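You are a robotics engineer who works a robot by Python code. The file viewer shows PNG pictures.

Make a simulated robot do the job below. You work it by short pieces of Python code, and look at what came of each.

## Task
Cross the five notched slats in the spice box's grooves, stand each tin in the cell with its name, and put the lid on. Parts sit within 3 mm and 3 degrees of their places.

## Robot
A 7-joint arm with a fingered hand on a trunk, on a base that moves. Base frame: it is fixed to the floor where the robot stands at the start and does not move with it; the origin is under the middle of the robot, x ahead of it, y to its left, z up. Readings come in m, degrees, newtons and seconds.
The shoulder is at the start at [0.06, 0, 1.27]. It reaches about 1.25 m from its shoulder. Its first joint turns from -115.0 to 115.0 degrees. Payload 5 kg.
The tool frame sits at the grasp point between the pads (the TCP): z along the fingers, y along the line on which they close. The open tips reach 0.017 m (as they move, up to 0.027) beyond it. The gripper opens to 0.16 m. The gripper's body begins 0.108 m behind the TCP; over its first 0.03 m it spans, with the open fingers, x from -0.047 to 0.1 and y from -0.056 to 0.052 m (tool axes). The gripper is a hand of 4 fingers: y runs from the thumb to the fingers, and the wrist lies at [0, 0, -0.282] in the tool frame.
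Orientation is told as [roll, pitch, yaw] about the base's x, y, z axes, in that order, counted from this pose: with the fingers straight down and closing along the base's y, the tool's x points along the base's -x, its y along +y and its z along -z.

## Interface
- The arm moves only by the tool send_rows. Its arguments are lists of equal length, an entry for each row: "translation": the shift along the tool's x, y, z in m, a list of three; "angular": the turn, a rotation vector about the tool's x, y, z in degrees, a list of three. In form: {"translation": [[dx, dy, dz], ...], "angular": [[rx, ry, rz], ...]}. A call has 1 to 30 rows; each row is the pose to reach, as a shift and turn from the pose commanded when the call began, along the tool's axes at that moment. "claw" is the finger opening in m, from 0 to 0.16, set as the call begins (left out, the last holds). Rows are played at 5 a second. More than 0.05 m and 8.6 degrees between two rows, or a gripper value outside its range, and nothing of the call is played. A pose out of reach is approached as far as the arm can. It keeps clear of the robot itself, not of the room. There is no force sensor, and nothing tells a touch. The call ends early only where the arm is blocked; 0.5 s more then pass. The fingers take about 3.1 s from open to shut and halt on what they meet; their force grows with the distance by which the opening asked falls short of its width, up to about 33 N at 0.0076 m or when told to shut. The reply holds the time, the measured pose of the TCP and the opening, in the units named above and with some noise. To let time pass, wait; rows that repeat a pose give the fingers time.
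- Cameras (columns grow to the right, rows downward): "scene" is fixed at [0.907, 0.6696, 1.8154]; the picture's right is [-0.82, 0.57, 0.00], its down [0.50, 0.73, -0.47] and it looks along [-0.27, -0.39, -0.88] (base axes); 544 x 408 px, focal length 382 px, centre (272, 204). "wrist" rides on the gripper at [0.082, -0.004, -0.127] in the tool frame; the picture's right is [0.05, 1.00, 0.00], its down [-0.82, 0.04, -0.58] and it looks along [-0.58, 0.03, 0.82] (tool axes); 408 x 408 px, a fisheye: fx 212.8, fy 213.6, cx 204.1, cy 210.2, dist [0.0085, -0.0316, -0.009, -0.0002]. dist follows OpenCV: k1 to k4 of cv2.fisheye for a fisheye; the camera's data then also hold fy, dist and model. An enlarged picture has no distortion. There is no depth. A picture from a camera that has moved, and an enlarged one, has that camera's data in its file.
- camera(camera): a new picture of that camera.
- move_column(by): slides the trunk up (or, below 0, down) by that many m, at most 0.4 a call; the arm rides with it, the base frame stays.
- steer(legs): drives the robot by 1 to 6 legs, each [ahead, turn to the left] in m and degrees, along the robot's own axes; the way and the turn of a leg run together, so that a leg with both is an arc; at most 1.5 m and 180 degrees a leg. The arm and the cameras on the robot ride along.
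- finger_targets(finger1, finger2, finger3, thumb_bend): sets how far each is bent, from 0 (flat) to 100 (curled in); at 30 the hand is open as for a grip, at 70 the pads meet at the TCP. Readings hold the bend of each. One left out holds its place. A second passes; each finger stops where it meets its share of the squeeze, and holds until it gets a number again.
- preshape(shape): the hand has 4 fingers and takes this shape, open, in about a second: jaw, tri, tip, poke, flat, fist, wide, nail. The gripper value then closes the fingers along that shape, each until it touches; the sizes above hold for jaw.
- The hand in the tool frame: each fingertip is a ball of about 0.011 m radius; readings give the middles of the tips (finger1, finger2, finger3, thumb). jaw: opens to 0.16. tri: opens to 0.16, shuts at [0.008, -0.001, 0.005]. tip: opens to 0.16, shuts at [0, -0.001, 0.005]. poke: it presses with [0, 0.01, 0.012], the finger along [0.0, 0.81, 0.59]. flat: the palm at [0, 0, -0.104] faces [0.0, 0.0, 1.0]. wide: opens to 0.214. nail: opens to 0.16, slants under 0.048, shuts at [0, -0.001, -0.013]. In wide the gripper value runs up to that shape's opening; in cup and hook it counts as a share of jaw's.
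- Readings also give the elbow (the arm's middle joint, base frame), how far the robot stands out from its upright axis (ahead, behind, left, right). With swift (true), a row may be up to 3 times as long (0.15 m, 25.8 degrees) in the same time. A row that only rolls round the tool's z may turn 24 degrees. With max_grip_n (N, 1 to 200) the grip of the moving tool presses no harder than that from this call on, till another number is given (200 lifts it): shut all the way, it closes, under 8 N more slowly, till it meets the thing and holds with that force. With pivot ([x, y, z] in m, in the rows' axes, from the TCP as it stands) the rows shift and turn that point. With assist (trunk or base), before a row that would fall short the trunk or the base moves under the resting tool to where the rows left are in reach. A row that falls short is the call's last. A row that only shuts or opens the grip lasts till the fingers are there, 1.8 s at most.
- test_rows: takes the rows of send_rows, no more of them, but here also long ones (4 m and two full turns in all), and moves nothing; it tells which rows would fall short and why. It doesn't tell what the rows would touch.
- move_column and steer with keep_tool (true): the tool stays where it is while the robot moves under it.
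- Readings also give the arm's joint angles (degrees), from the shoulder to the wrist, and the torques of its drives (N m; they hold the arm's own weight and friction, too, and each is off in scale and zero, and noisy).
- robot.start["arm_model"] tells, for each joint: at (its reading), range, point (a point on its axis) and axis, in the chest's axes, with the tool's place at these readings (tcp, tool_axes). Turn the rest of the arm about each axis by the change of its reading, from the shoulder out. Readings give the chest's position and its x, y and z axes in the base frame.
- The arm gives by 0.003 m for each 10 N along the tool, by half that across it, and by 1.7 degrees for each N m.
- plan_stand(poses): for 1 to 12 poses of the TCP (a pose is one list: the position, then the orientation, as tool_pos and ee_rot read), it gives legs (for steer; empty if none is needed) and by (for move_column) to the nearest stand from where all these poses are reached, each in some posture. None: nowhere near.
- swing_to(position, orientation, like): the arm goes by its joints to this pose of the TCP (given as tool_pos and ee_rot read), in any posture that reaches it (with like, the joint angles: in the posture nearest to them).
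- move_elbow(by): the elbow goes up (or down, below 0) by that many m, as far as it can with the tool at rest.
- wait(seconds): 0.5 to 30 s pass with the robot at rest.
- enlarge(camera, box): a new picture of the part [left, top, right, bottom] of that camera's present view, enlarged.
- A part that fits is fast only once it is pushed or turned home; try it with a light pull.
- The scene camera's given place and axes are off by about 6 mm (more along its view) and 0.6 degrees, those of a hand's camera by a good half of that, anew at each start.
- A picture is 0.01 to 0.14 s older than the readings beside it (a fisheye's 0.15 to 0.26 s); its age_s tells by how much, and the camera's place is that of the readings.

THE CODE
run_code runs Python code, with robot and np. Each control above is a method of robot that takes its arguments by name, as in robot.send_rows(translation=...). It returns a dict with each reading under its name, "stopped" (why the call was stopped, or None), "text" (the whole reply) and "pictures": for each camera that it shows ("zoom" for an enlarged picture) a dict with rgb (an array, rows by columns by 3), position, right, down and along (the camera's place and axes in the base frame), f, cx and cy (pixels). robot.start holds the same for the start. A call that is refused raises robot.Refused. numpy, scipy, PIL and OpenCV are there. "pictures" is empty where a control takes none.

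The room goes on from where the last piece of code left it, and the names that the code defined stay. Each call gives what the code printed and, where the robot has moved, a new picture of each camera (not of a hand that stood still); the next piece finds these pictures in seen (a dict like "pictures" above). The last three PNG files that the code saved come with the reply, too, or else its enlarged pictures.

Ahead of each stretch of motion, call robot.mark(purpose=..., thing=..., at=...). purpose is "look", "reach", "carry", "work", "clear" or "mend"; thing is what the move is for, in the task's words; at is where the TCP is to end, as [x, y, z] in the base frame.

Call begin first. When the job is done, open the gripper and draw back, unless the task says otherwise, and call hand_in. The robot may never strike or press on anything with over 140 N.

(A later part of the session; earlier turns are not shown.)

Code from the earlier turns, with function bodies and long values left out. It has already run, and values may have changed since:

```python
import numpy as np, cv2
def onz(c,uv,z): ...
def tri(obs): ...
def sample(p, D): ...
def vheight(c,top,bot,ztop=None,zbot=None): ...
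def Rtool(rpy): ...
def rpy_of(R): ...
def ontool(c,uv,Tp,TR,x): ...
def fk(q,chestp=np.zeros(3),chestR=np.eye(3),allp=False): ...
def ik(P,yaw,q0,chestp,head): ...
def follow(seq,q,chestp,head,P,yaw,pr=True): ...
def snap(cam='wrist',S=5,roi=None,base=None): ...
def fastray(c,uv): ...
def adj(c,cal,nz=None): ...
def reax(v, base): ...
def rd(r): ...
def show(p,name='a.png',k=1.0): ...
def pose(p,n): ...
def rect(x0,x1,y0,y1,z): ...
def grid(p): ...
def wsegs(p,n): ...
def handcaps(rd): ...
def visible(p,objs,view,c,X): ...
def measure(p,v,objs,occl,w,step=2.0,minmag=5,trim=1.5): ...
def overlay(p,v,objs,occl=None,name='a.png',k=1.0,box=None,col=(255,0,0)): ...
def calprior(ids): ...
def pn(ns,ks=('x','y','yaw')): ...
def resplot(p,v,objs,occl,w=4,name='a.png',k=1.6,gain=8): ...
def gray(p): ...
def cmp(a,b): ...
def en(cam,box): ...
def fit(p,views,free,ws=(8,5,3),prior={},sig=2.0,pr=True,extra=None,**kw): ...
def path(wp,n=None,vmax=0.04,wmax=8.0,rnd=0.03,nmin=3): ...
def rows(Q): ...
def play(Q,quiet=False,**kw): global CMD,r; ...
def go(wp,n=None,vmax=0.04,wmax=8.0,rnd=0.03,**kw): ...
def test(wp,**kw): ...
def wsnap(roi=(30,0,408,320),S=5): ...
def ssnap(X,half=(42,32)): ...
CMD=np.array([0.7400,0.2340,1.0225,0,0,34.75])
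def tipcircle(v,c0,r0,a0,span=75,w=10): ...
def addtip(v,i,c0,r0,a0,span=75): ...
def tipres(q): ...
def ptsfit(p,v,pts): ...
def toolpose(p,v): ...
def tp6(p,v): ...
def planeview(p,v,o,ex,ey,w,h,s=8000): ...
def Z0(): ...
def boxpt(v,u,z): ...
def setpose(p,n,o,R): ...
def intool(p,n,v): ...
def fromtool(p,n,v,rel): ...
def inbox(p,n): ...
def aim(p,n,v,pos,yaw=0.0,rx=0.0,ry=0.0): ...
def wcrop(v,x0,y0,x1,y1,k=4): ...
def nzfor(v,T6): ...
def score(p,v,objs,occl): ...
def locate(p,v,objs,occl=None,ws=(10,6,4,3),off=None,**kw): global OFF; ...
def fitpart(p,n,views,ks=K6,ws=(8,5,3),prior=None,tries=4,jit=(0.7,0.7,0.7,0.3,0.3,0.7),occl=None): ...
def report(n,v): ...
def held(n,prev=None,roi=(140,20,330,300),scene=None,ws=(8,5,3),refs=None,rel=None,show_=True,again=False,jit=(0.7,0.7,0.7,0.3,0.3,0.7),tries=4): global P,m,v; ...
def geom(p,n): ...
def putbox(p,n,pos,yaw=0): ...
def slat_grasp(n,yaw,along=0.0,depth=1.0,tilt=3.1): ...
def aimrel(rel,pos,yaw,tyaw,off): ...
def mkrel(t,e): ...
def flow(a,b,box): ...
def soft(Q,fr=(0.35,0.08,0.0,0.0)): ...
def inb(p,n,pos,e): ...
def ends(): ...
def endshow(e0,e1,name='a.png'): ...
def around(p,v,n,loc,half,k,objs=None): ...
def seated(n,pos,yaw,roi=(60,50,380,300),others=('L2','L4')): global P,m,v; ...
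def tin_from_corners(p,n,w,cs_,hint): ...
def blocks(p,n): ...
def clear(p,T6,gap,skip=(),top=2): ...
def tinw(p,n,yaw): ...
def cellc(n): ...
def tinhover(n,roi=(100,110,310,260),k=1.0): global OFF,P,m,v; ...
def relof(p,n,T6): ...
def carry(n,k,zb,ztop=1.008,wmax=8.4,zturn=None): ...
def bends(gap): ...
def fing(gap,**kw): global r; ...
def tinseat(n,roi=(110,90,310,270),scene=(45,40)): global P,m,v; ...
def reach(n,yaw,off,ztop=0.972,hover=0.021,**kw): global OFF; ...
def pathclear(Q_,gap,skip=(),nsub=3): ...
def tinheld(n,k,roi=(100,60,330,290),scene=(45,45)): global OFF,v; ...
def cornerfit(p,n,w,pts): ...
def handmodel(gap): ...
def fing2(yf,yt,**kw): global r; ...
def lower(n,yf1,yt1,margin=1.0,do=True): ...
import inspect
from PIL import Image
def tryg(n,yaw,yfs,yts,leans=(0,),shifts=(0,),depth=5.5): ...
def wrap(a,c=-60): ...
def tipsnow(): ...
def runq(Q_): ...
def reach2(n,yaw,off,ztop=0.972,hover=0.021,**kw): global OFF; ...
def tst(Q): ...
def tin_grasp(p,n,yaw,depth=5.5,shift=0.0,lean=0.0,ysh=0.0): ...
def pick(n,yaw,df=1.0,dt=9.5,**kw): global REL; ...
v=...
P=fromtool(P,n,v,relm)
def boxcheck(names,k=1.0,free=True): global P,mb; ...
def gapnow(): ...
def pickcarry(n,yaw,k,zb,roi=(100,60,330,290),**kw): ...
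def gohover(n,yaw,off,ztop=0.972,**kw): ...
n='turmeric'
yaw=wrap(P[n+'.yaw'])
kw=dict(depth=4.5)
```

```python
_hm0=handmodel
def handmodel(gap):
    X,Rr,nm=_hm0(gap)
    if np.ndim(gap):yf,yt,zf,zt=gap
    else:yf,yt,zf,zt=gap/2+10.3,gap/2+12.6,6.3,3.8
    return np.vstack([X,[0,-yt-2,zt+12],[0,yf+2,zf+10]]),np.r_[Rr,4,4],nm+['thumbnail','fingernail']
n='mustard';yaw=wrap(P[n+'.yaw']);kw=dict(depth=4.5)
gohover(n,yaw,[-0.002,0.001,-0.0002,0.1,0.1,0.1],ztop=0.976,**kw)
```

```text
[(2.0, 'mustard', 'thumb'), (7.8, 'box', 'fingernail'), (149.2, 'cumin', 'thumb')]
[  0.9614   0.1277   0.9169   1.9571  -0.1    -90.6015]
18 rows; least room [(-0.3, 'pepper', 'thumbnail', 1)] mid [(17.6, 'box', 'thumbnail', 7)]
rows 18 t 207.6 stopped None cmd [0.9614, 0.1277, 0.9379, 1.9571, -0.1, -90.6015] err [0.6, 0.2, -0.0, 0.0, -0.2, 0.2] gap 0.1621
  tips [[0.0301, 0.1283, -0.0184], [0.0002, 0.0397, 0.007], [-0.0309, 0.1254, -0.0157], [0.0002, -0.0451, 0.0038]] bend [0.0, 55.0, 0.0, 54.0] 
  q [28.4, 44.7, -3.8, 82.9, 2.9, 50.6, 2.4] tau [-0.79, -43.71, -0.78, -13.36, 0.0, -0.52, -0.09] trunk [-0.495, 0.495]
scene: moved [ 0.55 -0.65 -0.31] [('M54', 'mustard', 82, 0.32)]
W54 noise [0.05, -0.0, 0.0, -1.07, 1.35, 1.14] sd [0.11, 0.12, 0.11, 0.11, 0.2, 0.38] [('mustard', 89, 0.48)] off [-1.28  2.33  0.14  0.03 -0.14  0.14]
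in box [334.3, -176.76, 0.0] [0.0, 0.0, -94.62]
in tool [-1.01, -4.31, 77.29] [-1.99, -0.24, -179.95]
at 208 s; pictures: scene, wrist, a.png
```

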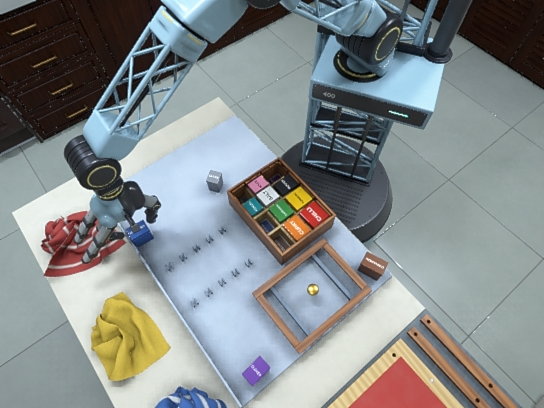

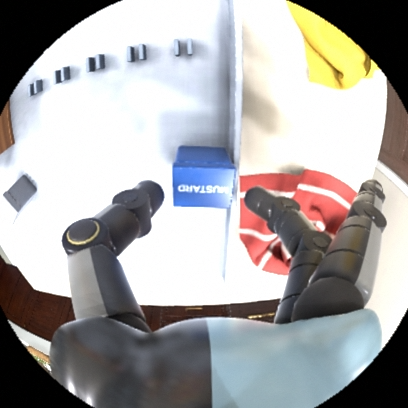

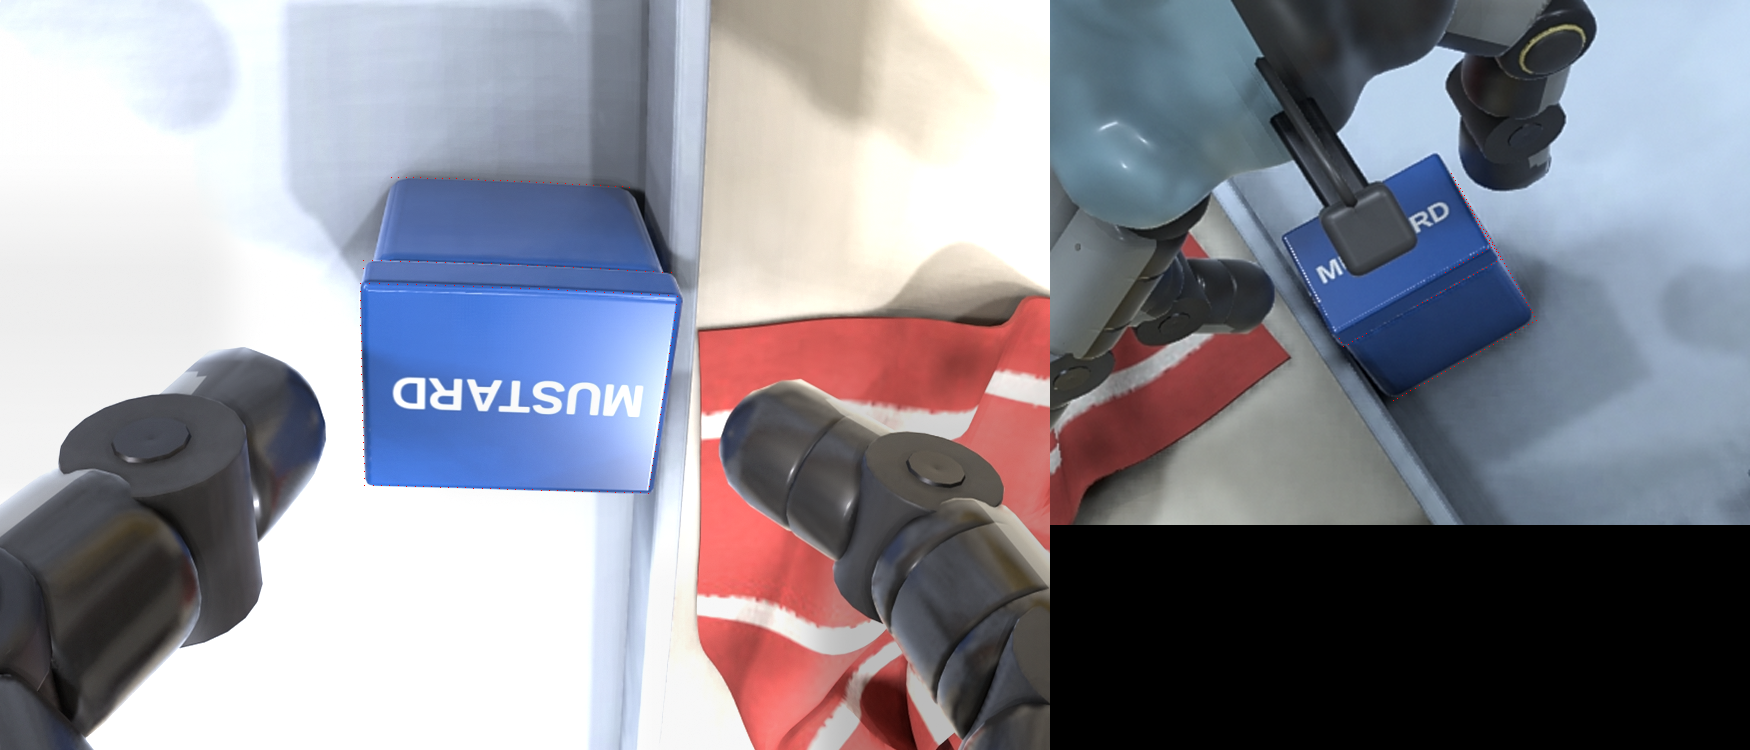

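```python
boxcheck(['cardamom','curry','chilli','salt','mace','pepper','fennel','turmeric'],free=False)
```

```text
box moved [-0.03, 0.21, -0.02] [('MB762779', 'box', 1069, 0.23)]
cardamom  standing [0.46 0.6 ] yaw -0.52 (136, 0.21)
curry     standing [1.26 0.42] yaw 0.66 (128, 0.25)
chilli    standing [ 0.09 -0.64] yaw 1.94 (122, 0.25)
salt      standing [ 0.65 -0.7 ] yaw 0.09 (126, 0.39)
mace      standing [-0.28  2.2 ] yaw 0.67 (114, 0.31)
pepper    standing [-0.37  1.7 ] yaw 0.03 (134, 0.33)
fennel    standing [0.41 0.25] yaw 0.75 (95, 0.41)
turmeric  standing [0.03 1.28] yaw 0.35 (149, 0.24)
at 208 s; pictures: c.png
```

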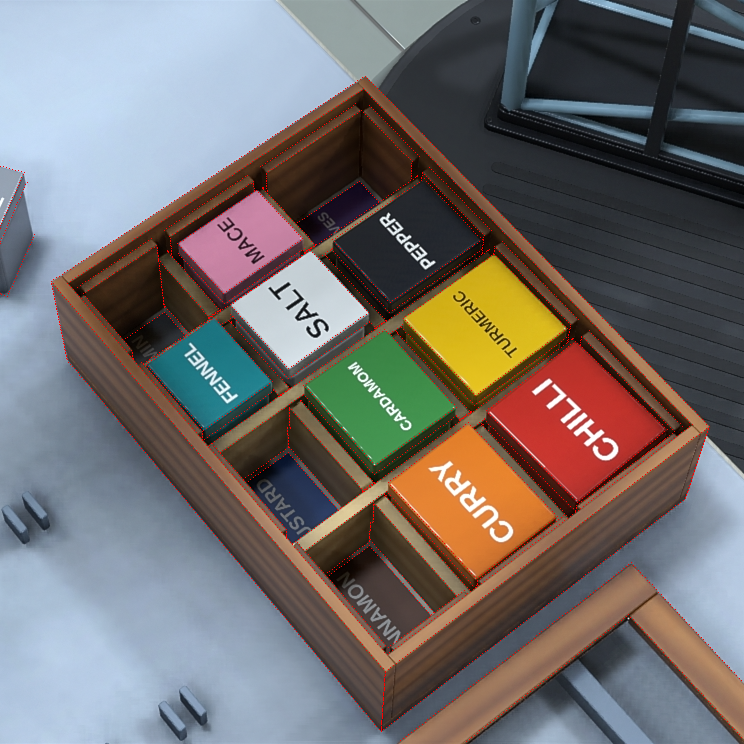

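```python
z1=robot.enlarge(camera='scene',box=[35,195,145,285])['pictures']['zoom']
z2=robot.enlarge(camera='wrist',box=[235,140,395,300])['pictures']['zoom']
Image.fromarray(z1['rgb']).save('a.png');Image.fromarray(z2['rgb']).save('b.png');print(z1['rgb'].shape,z2['rgb'].shape)
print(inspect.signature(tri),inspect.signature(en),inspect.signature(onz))
```

```text
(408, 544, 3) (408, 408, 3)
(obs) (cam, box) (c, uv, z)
at 208 s; pictures: a.png, b.png
```

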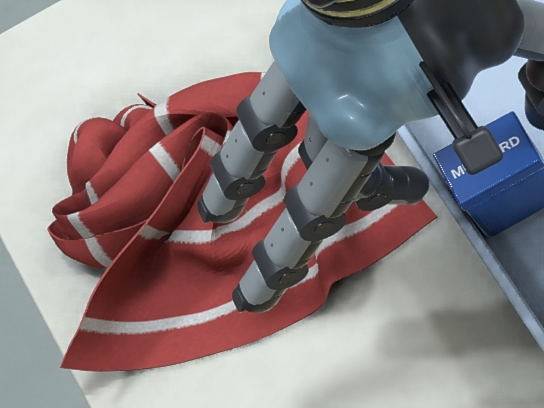

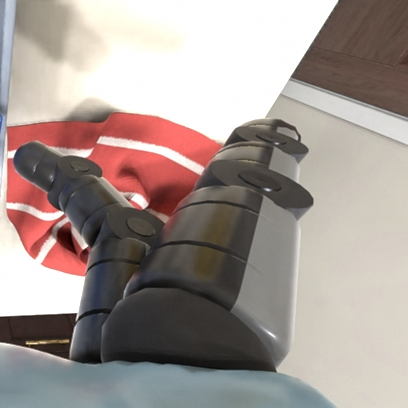

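```python
pickcarry('mustard',yaw,0,68,**kw)
```

```text
rows 5 t 209.0 stopped None cmd [0.9606, 0.1264, 0.9167, 2.0406, 0.0721, -90.6393] err [0.7, 1.0, -0.5, 0.2, 0.0, 0.1] gap 0.1621
t 210.2 asked 26.3 34.8 bend [0.0, 58.0, 0.0, 58.0] tips [[0.0301, 0.1283, -0.0184], [0.0003, 0.0336, 0.0073], [-0.0309, 0.1254, -0.0157], [0.0002, -0.0369, 0.004]] gap now 48.5 None
[ 0.6725  0.3024  0.9849  1.9571 -0.1     3.9707]
20
rows 20 t 214.4 stopped None cmd [0.6725, 0.3024, 0.9849, 1.9571, -0.1, 3.9707] err [0.4, -1.4, -0.7, -0.1, 0.1, 0.2] gap 0.1545
  tips [[0.0301, 0.1283, -0.0184], [0.0003, 0.0336, 0.0073], [-0.0309, 0.1254, -0.0157], [0.0002, -0.0369, 0.004]] bend [0.0, 59.0, 0.0, 58.0] 
  q [30.4, 21.5, 22.6, 120.4, -9.8, 39.3, -61.0] tau [-0.48, -27.7, 2.76, -11.06, 0.27, -0.22, -0.1] trunk [-0.495, 0.495]
W55 noise [0.03, -0.04, 0.02, -2.05, -1.84, 0.68] sd [0.06, 0.06, 0.02, 0.08, 0.09, 0.09] [('box', 318, 0.74), ('S1', 50, 0.56), ('L2', 84, 0.67), ('S3', 36, 0.33), ('L4', 198, 0.64), ('S5', 35, 0.95), ('cardamom', 92, 0.82), ('curry', 118, 0.33), ('chilli', 66, 0.83), ('salt', 94, 1.27), ('mace', 49, 1.08), ('pepper', 39, 1.8), ('fennel', 68, 0.31), ('turmeric', 44, 0.62)] off [-1.86 -2.44 -0.49  0.1   0.1   0.28]
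mustard x=671.12(0.13) y=298.65(0.53) z=68.15(0.23) yaw=4.08(0.29) rx=-1.54(0.56) ry=-0.73(0.12) [('W55', 114, 0.17), ('M55', 28, 0.26)]
in box [59.93, 13.38, 68.15] [-1.54, -0.73, -0.04]
in tool [-0.4, -3.35, 55.53] [-3.6, 0.73, -179.85]
off centre [ 0.13 -0.56] planned in tool [-0.   -2.93 55.98]
at 214 s; pictures: scene, wrist, a.png
```

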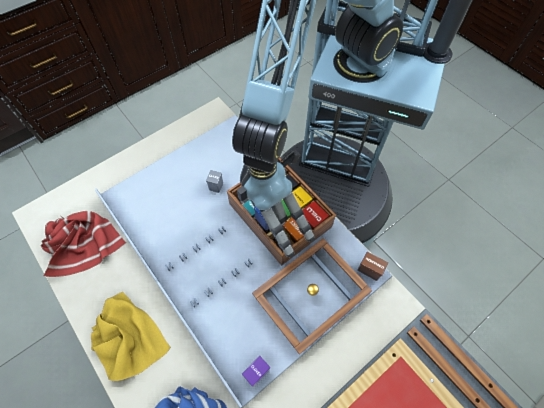

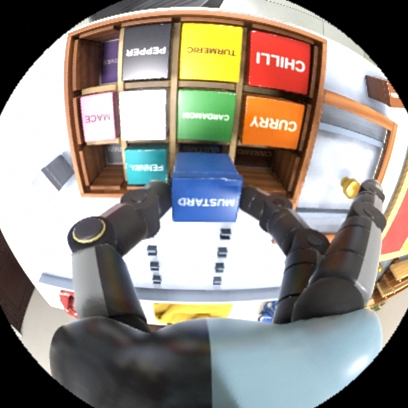

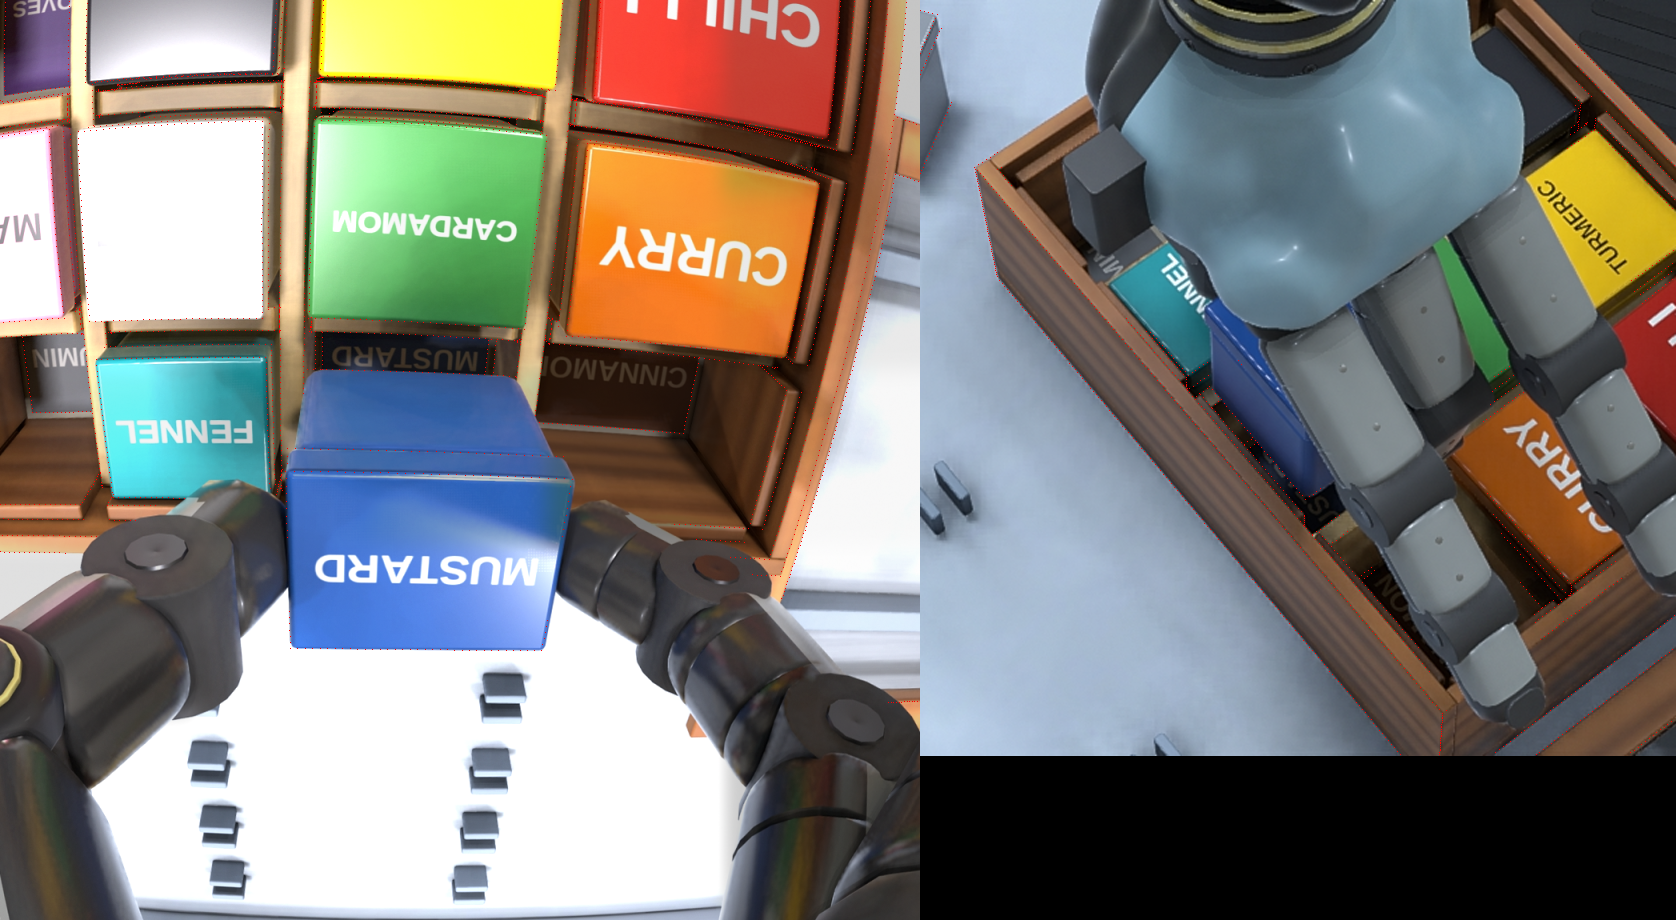

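```python
lower('mustard',39.0,41.5,margin=0.7)
tinseat('mustard')
```

```text
release at 31.5 drop 23.5 (1.0, 'fennel', 'thumbnail') [0.6731 0.3015 0.9483 3.4989 0.6291 4.0277]
rows 8 t 216.3 stopped None cmd [0.6731, 0.3015, 0.9483, 3.4989, 0.6291, 4.0277] err [-0.6, -0.2, -1.1, -0.3, -0.0, 0.3] gap 0.1545
t 217.3 asked 39.0 41.5 bend [0.0, 56.0, 0.0, 55.0] tips [[0.0301, 0.1283, -0.0184], [0.0005, 0.039, 0.0064], [-0.0309, 0.1254, -0.0157], [0.0003, -0.0429, 0.0041]] gap now 59.9 None
W56 noise [0.1, -0.08, 0.01, -1.25, -1.04, 0.43] sd [0.08, 0.07, 0.03, 0.05, 0.06, 0.1] [('box', 136, 0.57), ('S1', 42, 0.55), ('L2', 58, 0.6), ('S3', 22, 0.84), ('L4', 49, 0.65), ('S5', 5, 0.37), ('cardamom', 85, 0.55), ('curry', 92, 0.75), ('chilli', 15, 0.52), ('salt', 67, 0.89), ('fennel', 46, 0.6)] off [-2.2  -2.67 -0.92 -0.08 -0.16  0.3 ]
mustard x=671.33(0.44) y=298.10(0.51) z=8.43(0.28) yaw=3.07(0.29) rx=-1.28(0.57) ry=0.52(0.37) [('W56', 126, 0.51), ('M56', 20, 0.42)]
free fit: off centre [ 0.3  -1.13  0.43] angles [-1.28  0.52 -1.05]
mustard x=671.96(0.06) y=299.56(0.08) yaw=3.80(0.20) [('W56', 109, 0.39), ('M56', 21, 0.66)]
standing: off centre [ 1.04  0.29 -0.  ] angles [ 0.    0.   -0.32]
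at 217 s; pictures: scene, wrist, a.png
```

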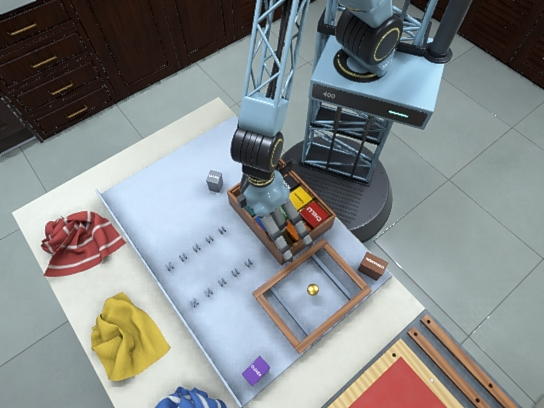

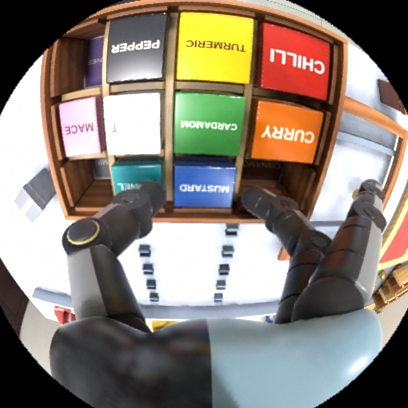

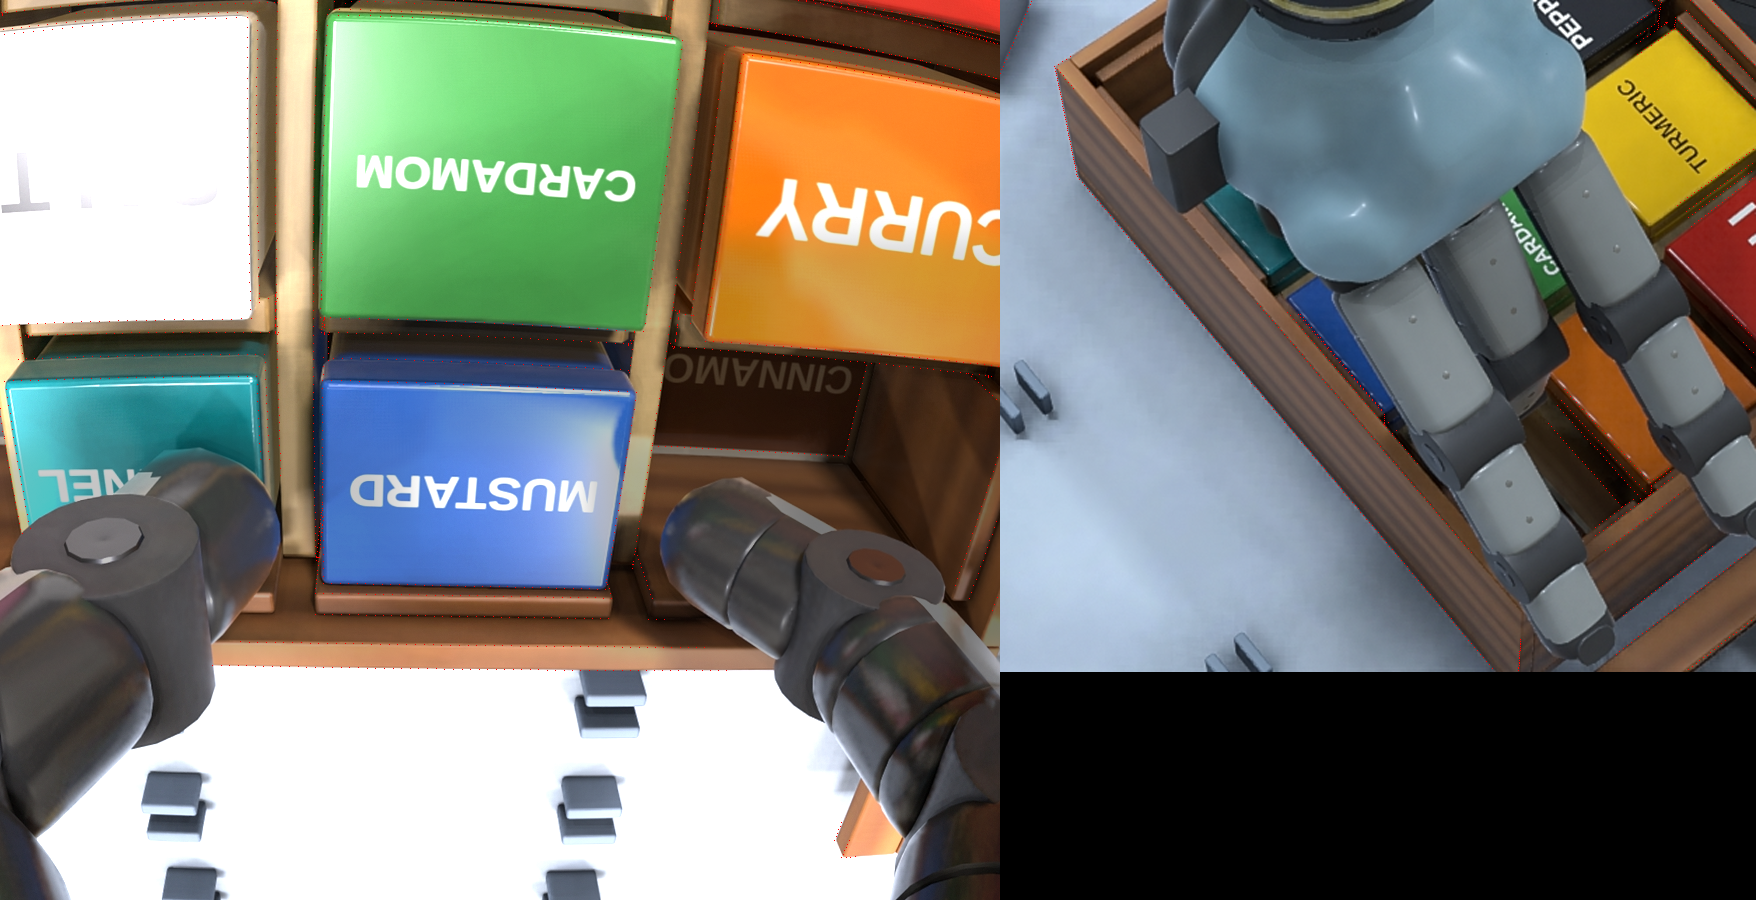

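```python
n='cumin';yaw=wrap(P[n+'.yaw']+90);kw=dict(depth=4.3)
gohover(n,yaw,[-0.0008,0.0,-0.0002,0.1,0.1,0.1],ztop=0.976,**kw)
```

```text
[(9.7, 'cumin', 'finger'), (43.1, 'box', 'finger'), (80.1, 'fennel', 'spare')]
[  0.7139   0.1      0.9171   2.3749  -0.1    -51.7942]
13 rows; least room [(3.2, 'fennel', 'thumbnail', 1)] mid [(18.0, 'box', 'thumbnail', 5)]
rows 13 t 220.0 stopped None cmd [0.7139, 0.1, 0.9381, 2.3749, -0.1, -51.7942] err [-0.2, 0.2, -2.3, 0.0, -0.1, 0.1] gap 0.1605
  tips [[0.0301, 0.1283, -0.0184], [0.0006, 0.0394, 0.0063], [-0.0309, 0.1254, -0.0157], [0.0003, -0.0429, 0.0041]] bend [0.0, 56.0, 0.0, 55.0] 
  q [37.5, 23.3, 5.4, 123.7, -1.7, 31.0, -34.5] tau [-0.88, -28.99, 0.57, -10.2, -0.03, -0.5, 0.05] trunk [-0.495, 0.495]
scene: moved [0.28 0.18 0.11] [('M57', 'cumin', 69, 0.37)]
W57 noise [0.03, 0.02, -0.04, -0.51, 0.24, 1.02] sd [0.11, 0.12, 0.09, 0.12, 0.08, 0.23] [('box', 35, 0.54), ('cumin', 72, 0.85)] off [-0.67  0.06  0.91  0.03 -0.17 -0.07]
in box [86.81, -188.22, 0.0] [0.0, 0.0, -145.81]
in tool [0.41, -4.31, 78.25] [-0.28, 2.41, -90.17]
at 220 s; pictures: scene, wrist, a.png
```

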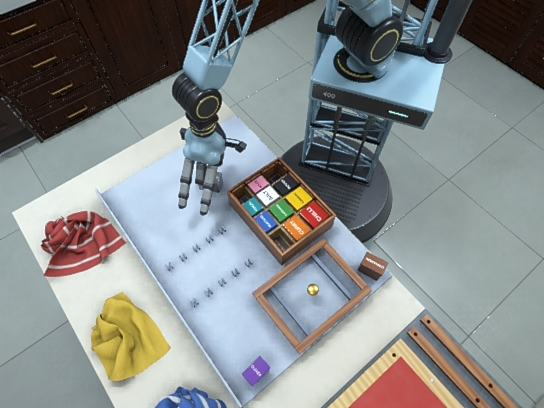

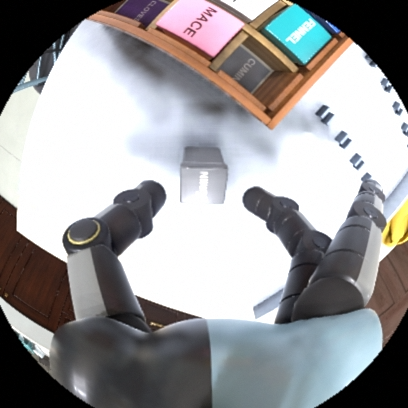

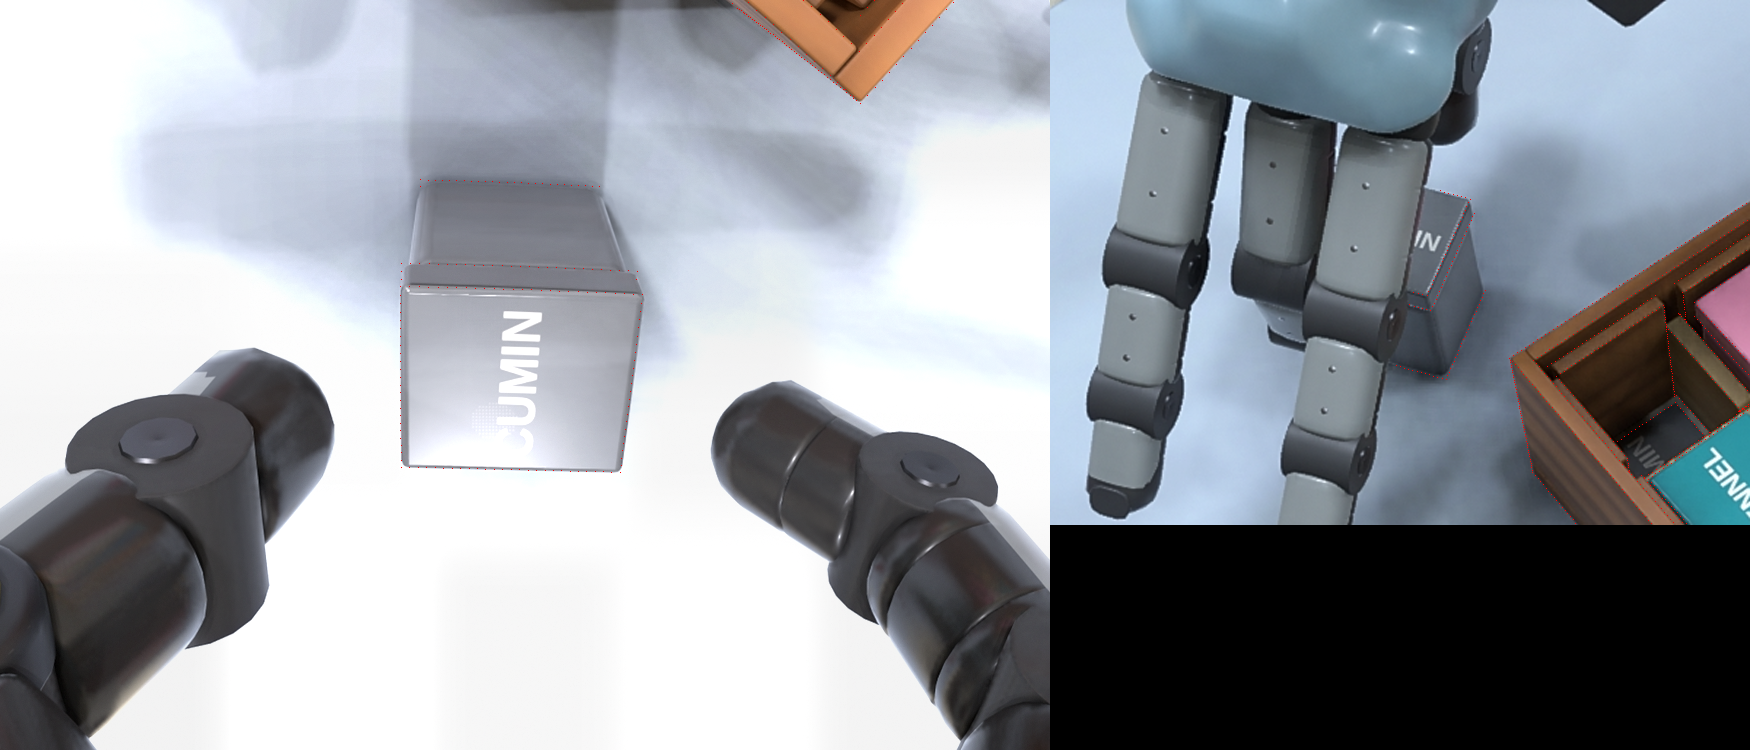

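```python
pickcarry('cumin',yaw,90,68,**kw)
```

```text
rows 5 t 221.4 stopped None cmd [0.7138, 0.1, 0.9165, 2.4577, 0.086, -51.6273] err [0.5, -0.7, -1.7, -0.1, -0.2, 0.1] gap 0.1605
t 222.7 asked 20.4 28.9 bend [0.0, 61.0, 0.0, 61.0] tips [[0.0301, 0.1283, -0.0184], [0.0002, 0.0282, 0.0073], [-0.0309, 0.1254, -0.0157], [-0.0004, -0.0319, 0.0045]] gap now 38.1 None
[ 0.6775  0.1979  0.9851  2.4749 -0.1    94.0707]
26
rows 26 t 228.4 stopped None cmd [0.6775, 0.1979, 0.9851, 2.4749, -0.1, 94.0707] err [-0.5, -0.8, 0.3, 0.1, 0.2, 0.2] gap 0.149
  tips [[0.0301, 0.1283, -0.0184], [0.0003, 0.0274, 0.0077], [-0.0309, 0.1254, -0.0157], [0.0, -0.0308, 0.004]] bend [0.0, 61.0, 0.0, 61.0] 
  q [53.5, 22.9, 37.8, 122.4, -19.4, 43.4, -152.4] tau [-0.87, -25.08, 4.24, -11.26, 0.01, 0.07, -0.03] trunk [-0.495, 0.495]
W58 noise [0.01, 0.05, -0.06, -0.96, -1.66, 0.61] sd [0.03, 0.06, 0.02, 0.09, 0.07, 0.13] [('box', 532, 0.43), ('S1', 2, 0.92), ('L2', 109, 0.45), ('S3', 6, 1.01), ('L4', 48, 0.52), ('S5', 38, 2.4), ('cardamom', 76, 0.33), ('curry', 98, 0.66), ('chilli', 60, 0.25), ('salt', 11, 0.11), ('mace', 62, 0.7), ('pepper', 40, 1.08), ('fennel', 15, 0.27), ('turmeric', 15, 0.44), ('mustard', 85, 0.73)] off [-0.07 -2.17 -0.81  0.19  0.15  0.31]
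cumin x=679.25(0.15) y=196.68(0.14) z=68.48(0.21) yaw=3.66(0.26) rx=0.59(0.15) ry=-2.50(0.19) [('W58', 100, 0.41), ('M58', 61, 1.18)]
in box [60.72, -88.92, 68.48] [0.59, -2.5, -0.46]
in tool [-0.81, -4.44, 55.01] [0.67, 5.16, -89.28]
off centre [0.91 0.8 ] planned in tool [-0.   -3.31 56.16]
at 228 s; pictures: scene, wrist, a.png
```

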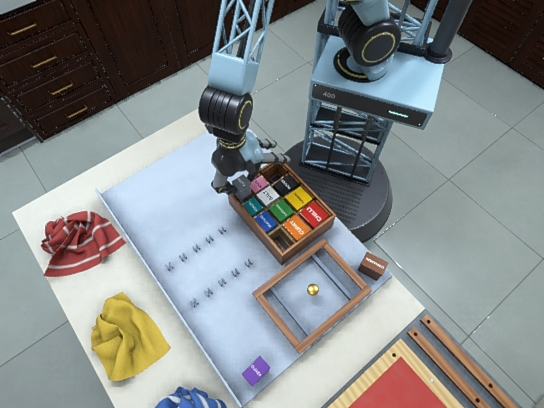

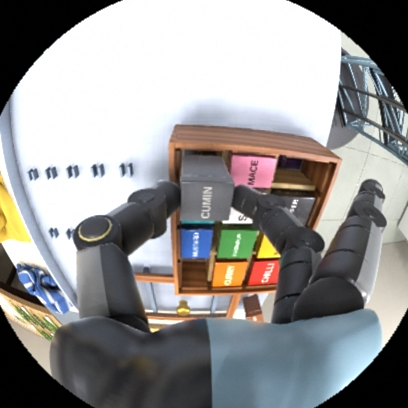

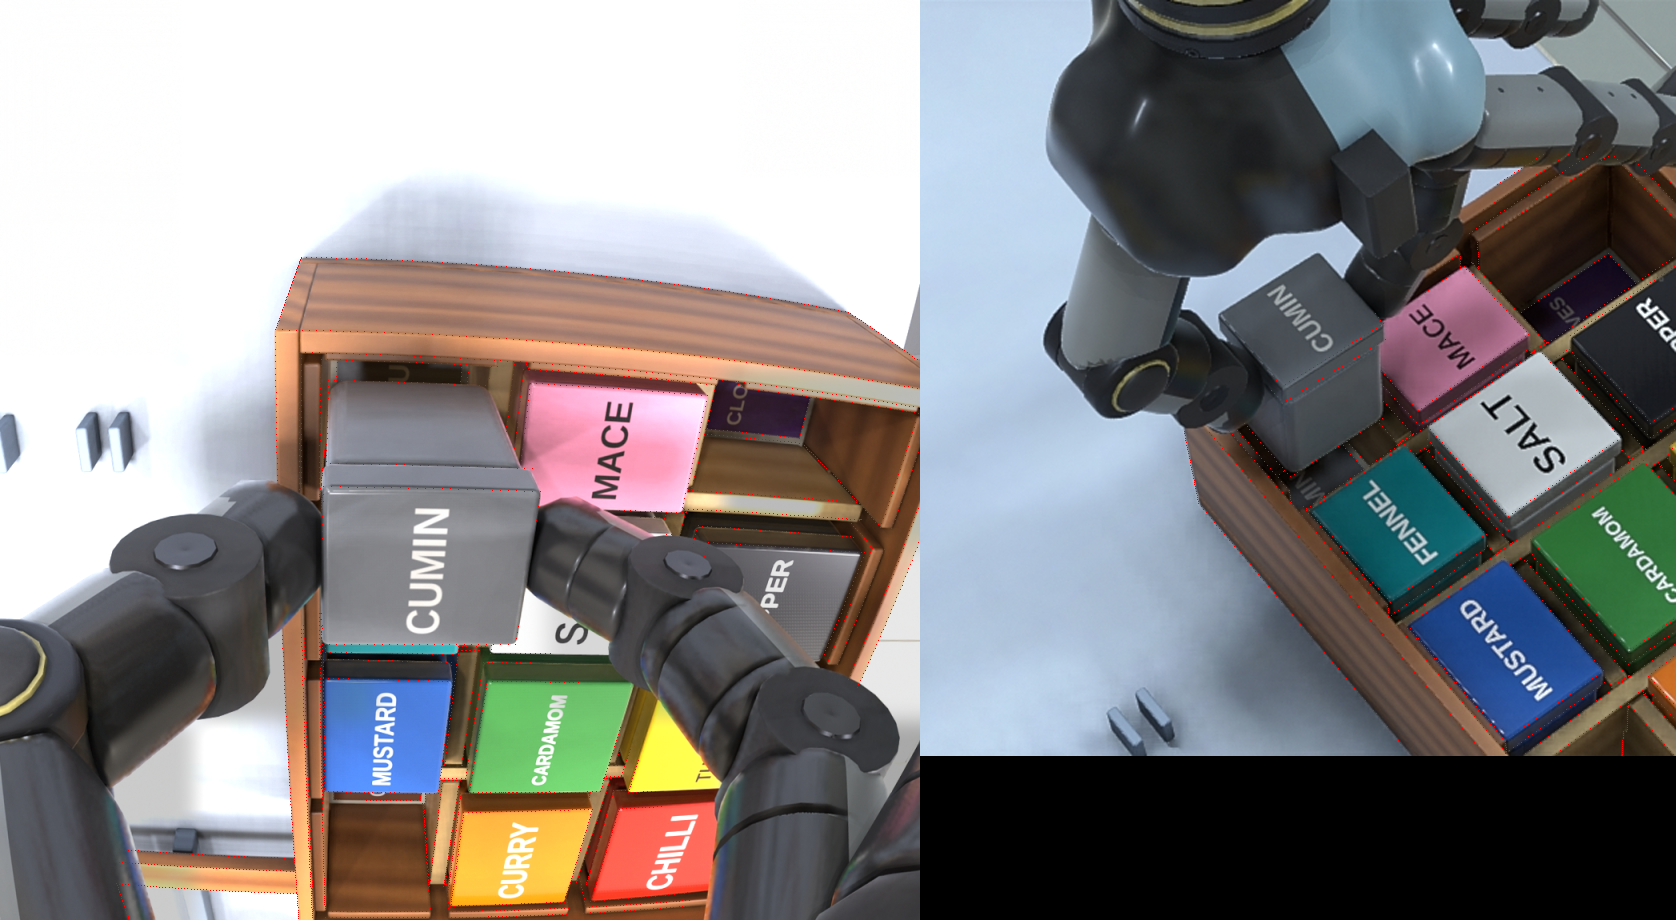

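```python
lower('cumin',42.0,44.0,margin=0.3)
tinseat('cumin')
```

```text
release at 41.5 drop 33.5 (0.7, 'box', 'thumbnail') [ 0.679   0.1978  0.9582  4.9772  0.4689 94.529 ]
rows 7 t 229.9 stopped None cmd [0.679, 0.1978, 0.9582, 4.9772, 0.4689, 94.529] err [-0.7, -0.3, -0.5, -0.1, -0.1, 0.4] gap 0.149
t 231.2 asked 42.0 44.0 bend [0.0, 55.0, 0.0, 54.0] tips [[0.0301, 0.1283, -0.0184], [0.0003, 0.0409, 0.007], [-0.0309, 0.1254, -0.0157], [-0.0002, -0.045, 0.0044]] gap now 63.9 None
W59 noise [0.06, -0.04, 0.04, 0.48, -1.76, 0.23] sd [0.05, 0.06, 0.03, 0.07, 0.08, 0.14] [('box', 298, 0.39), ('S1', 14, 1.52), ('L2', 65, 0.77), ('S3', 14, 1.84), ('L4', 29, 0.8), ('S5', 31, 2.53), ('cardamom', 73, 0.34), ('salt', 48, 0.63), ('mace', 47, 1.01), ('pepper', 9, 0.5), ('fennel', 77, 0.75), ('turmeric', 31, 0.23), ('mustard', 67, 0.85)] off [ 0.15 -2.31 -0.06 -0.01 -0.09  0.38]
cumin x=677.77(0.61) y=196.18(0.58) z=8.00(0.24) yaw=4.05(0.34) rx=-0.21(0.55) ry=-0.15(0.70) [('W59', 81, 0.36), ('M59', 66, 0.29)]
free fit: off centre [-0.6   0.41  0.  ] angles [-0.21 -0.15 -0.07]
cumin x=677.63(0.07) y=196.35(0.08) yaw=4.07(0.30) [('W59', 82, 0.33), ('M59', 65, 0.36)]
standing: off centre [-0.73  0.59 -0.  ] angles [ 0.    0.   -0.05]
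at 231 s; pictures: scene, wrist, a.png
```

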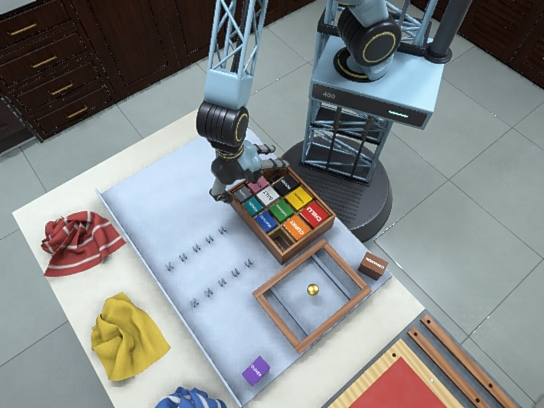

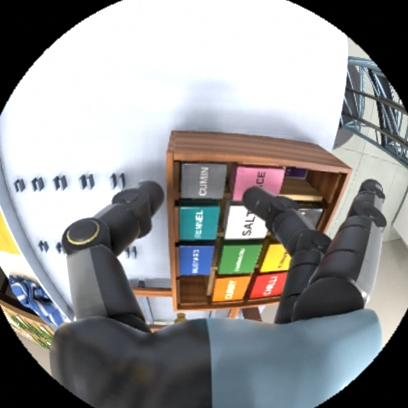

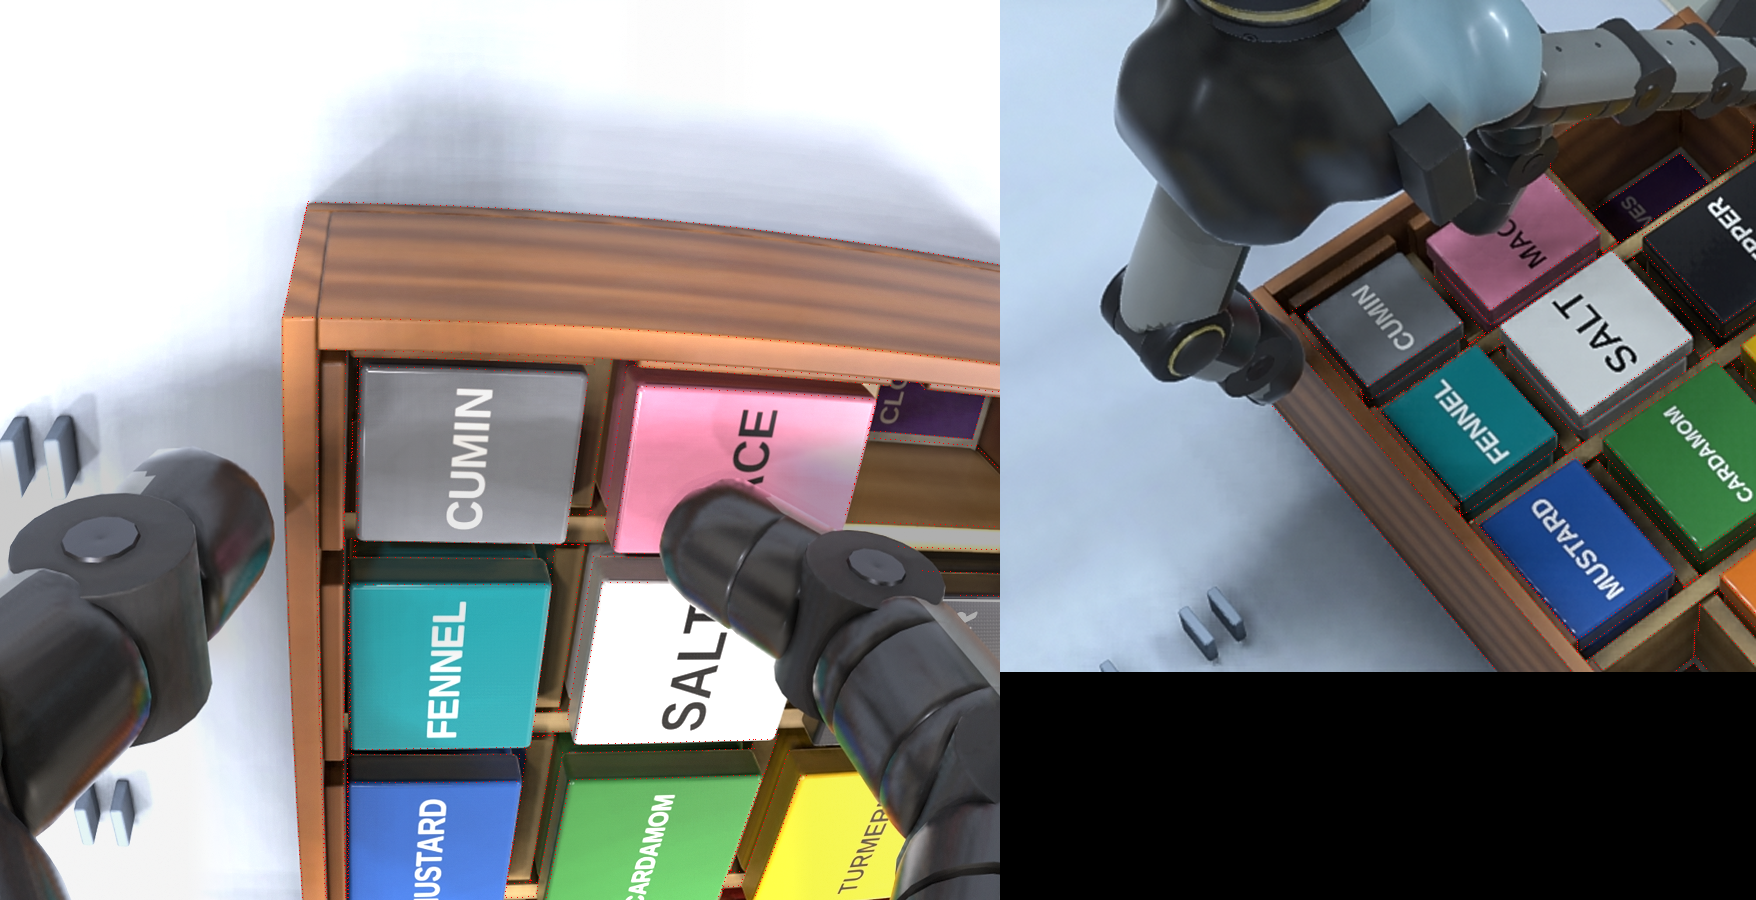

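```python
n='cloves';yaw=wrap(P[n+'.yaw']-90);kw=dict(depth=4.3);print(yaw)
gohover(n,yaw,[-0.0015,-0.002,-0.0002,0.1,0.1,0.1],ztop=0.98,**kw)
```

```text
99.89268628086404
[(3.7, 'cloves', 'finger'), (17.2, 'box', 'thumb'), (37.1, 'lid', 'spare')]
[ 0.8893  0.5863  0.9171  1.8451 -0.1    99.7927]
18 rows; least room [(9.9, 'box', 'thumb', 1)] mid [(27.0, 'box', 'fingernail', 6)]
rows 18 t 235.1 stopped None cmd [0.8893, 0.5863, 0.9381, 1.8451, -0.1, 99.7927] err [-1.8, 0.7, -0.1, 0.1, 0.1, 0.1] gap 0.1628
  tips [[0.0301, 0.1283, -0.0184], [-0.0002, 0.0425, 0.0068], [-0.0309, 0.1254, -0.0157], [-0.0002, -0.045, 0.0044]] bend [0.0, 54.0, 0.0, 54.0] 
  q [13.6, 61.1, 32.3, 57.1, -28.7, 70.4, -140.3] tau [-0.43, -49.51, 7.82, -12.97, 0.15, -0.21, -0.05] trunk [-0.495, 0.495]
scene: hidden
W60 noise [-0.0, -0.01, 0.01, -0.63, -1.1, 0.15] sd [0.11, 0.1, 0.11, 0.12, 0.18, 0.34] [('cloves', 94, 0.86), ('lid', 23, 1.0)] off [-3.01 -1.32 -1.18  0.08  0.04  0.15]
in box [297.45, 282.82, 0.0] [0.0, 0.0, -174.23]
in tool [1.02, -4.87, 76.14] [0.06, -1.93, 90.05]
at 235 s; pictures: scene, wrist, a.png
```

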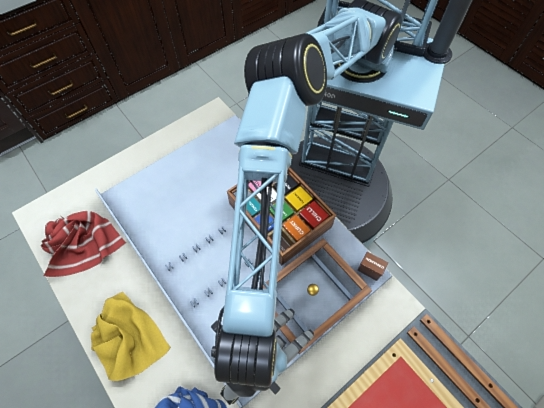

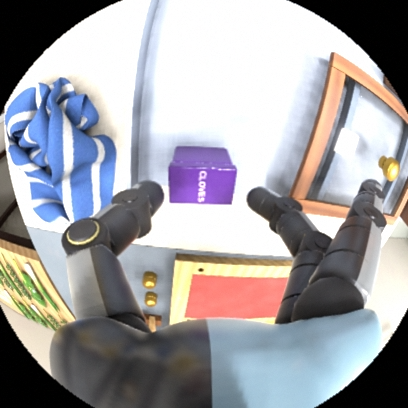

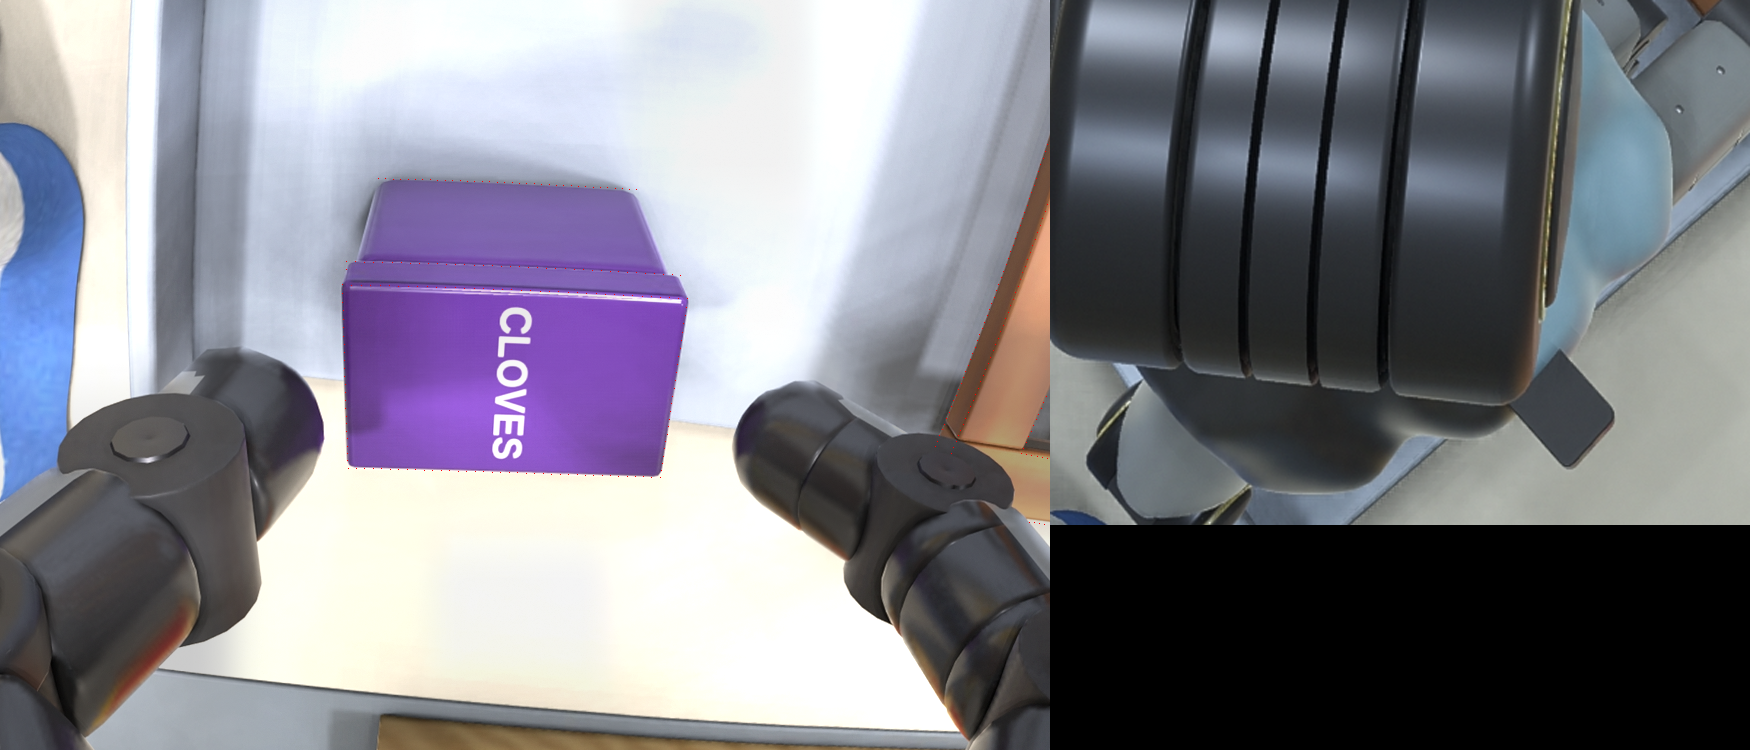

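```python
KZ1=robot.enlarge(camera='wrist',box=[366,146,408,188])['pictures']['zoom']
Image.fromarray(KZ1['rgb']).save('b.png');vK1=v
pick(n,yaw,**kw)
Q_=carry(n,-90,68,wmax=8.55);print(len(Q_),np.abs(np.diff(np.r_[CMD[5],Q_[:,5]])).round(1))
```

```text
rows 5 t 236.5 stopped None cmd [0.8908, 0.5856, 0.9175, 1.904, -0.0192, 99.7392] err [-1.4, -0.4, -1.0, -0.1, 0.0, 0.2] gap 0.1628
t 237.4 asked 28.3 36.8 bend [0.0, 57.0, 0.0, 57.0] tips [[0.0301, 0.1283, -0.0184], [0.0, 0.0339, 0.0064], [-0.0309, 0.1254, -0.0157], [-0.0001, -0.0377, 0.0035]] gap now 49.6 None
[  0.5698   0.1885   0.9851   1.9451  -0.1    -86.0293]
31 [0.  0.  0.  3.6 8.3 8.3 8.3 8.3 8.3 8.3 8.3 8.3 8.3 8.3 8.3 8.3 8.3 8.3 8.3 8.3 8.3 8.3 8.3 8.3 8.3 6.9 1.9 0.  0.  0.  0. ]
at 237 s; pictures: scene, wrist, b.png
```

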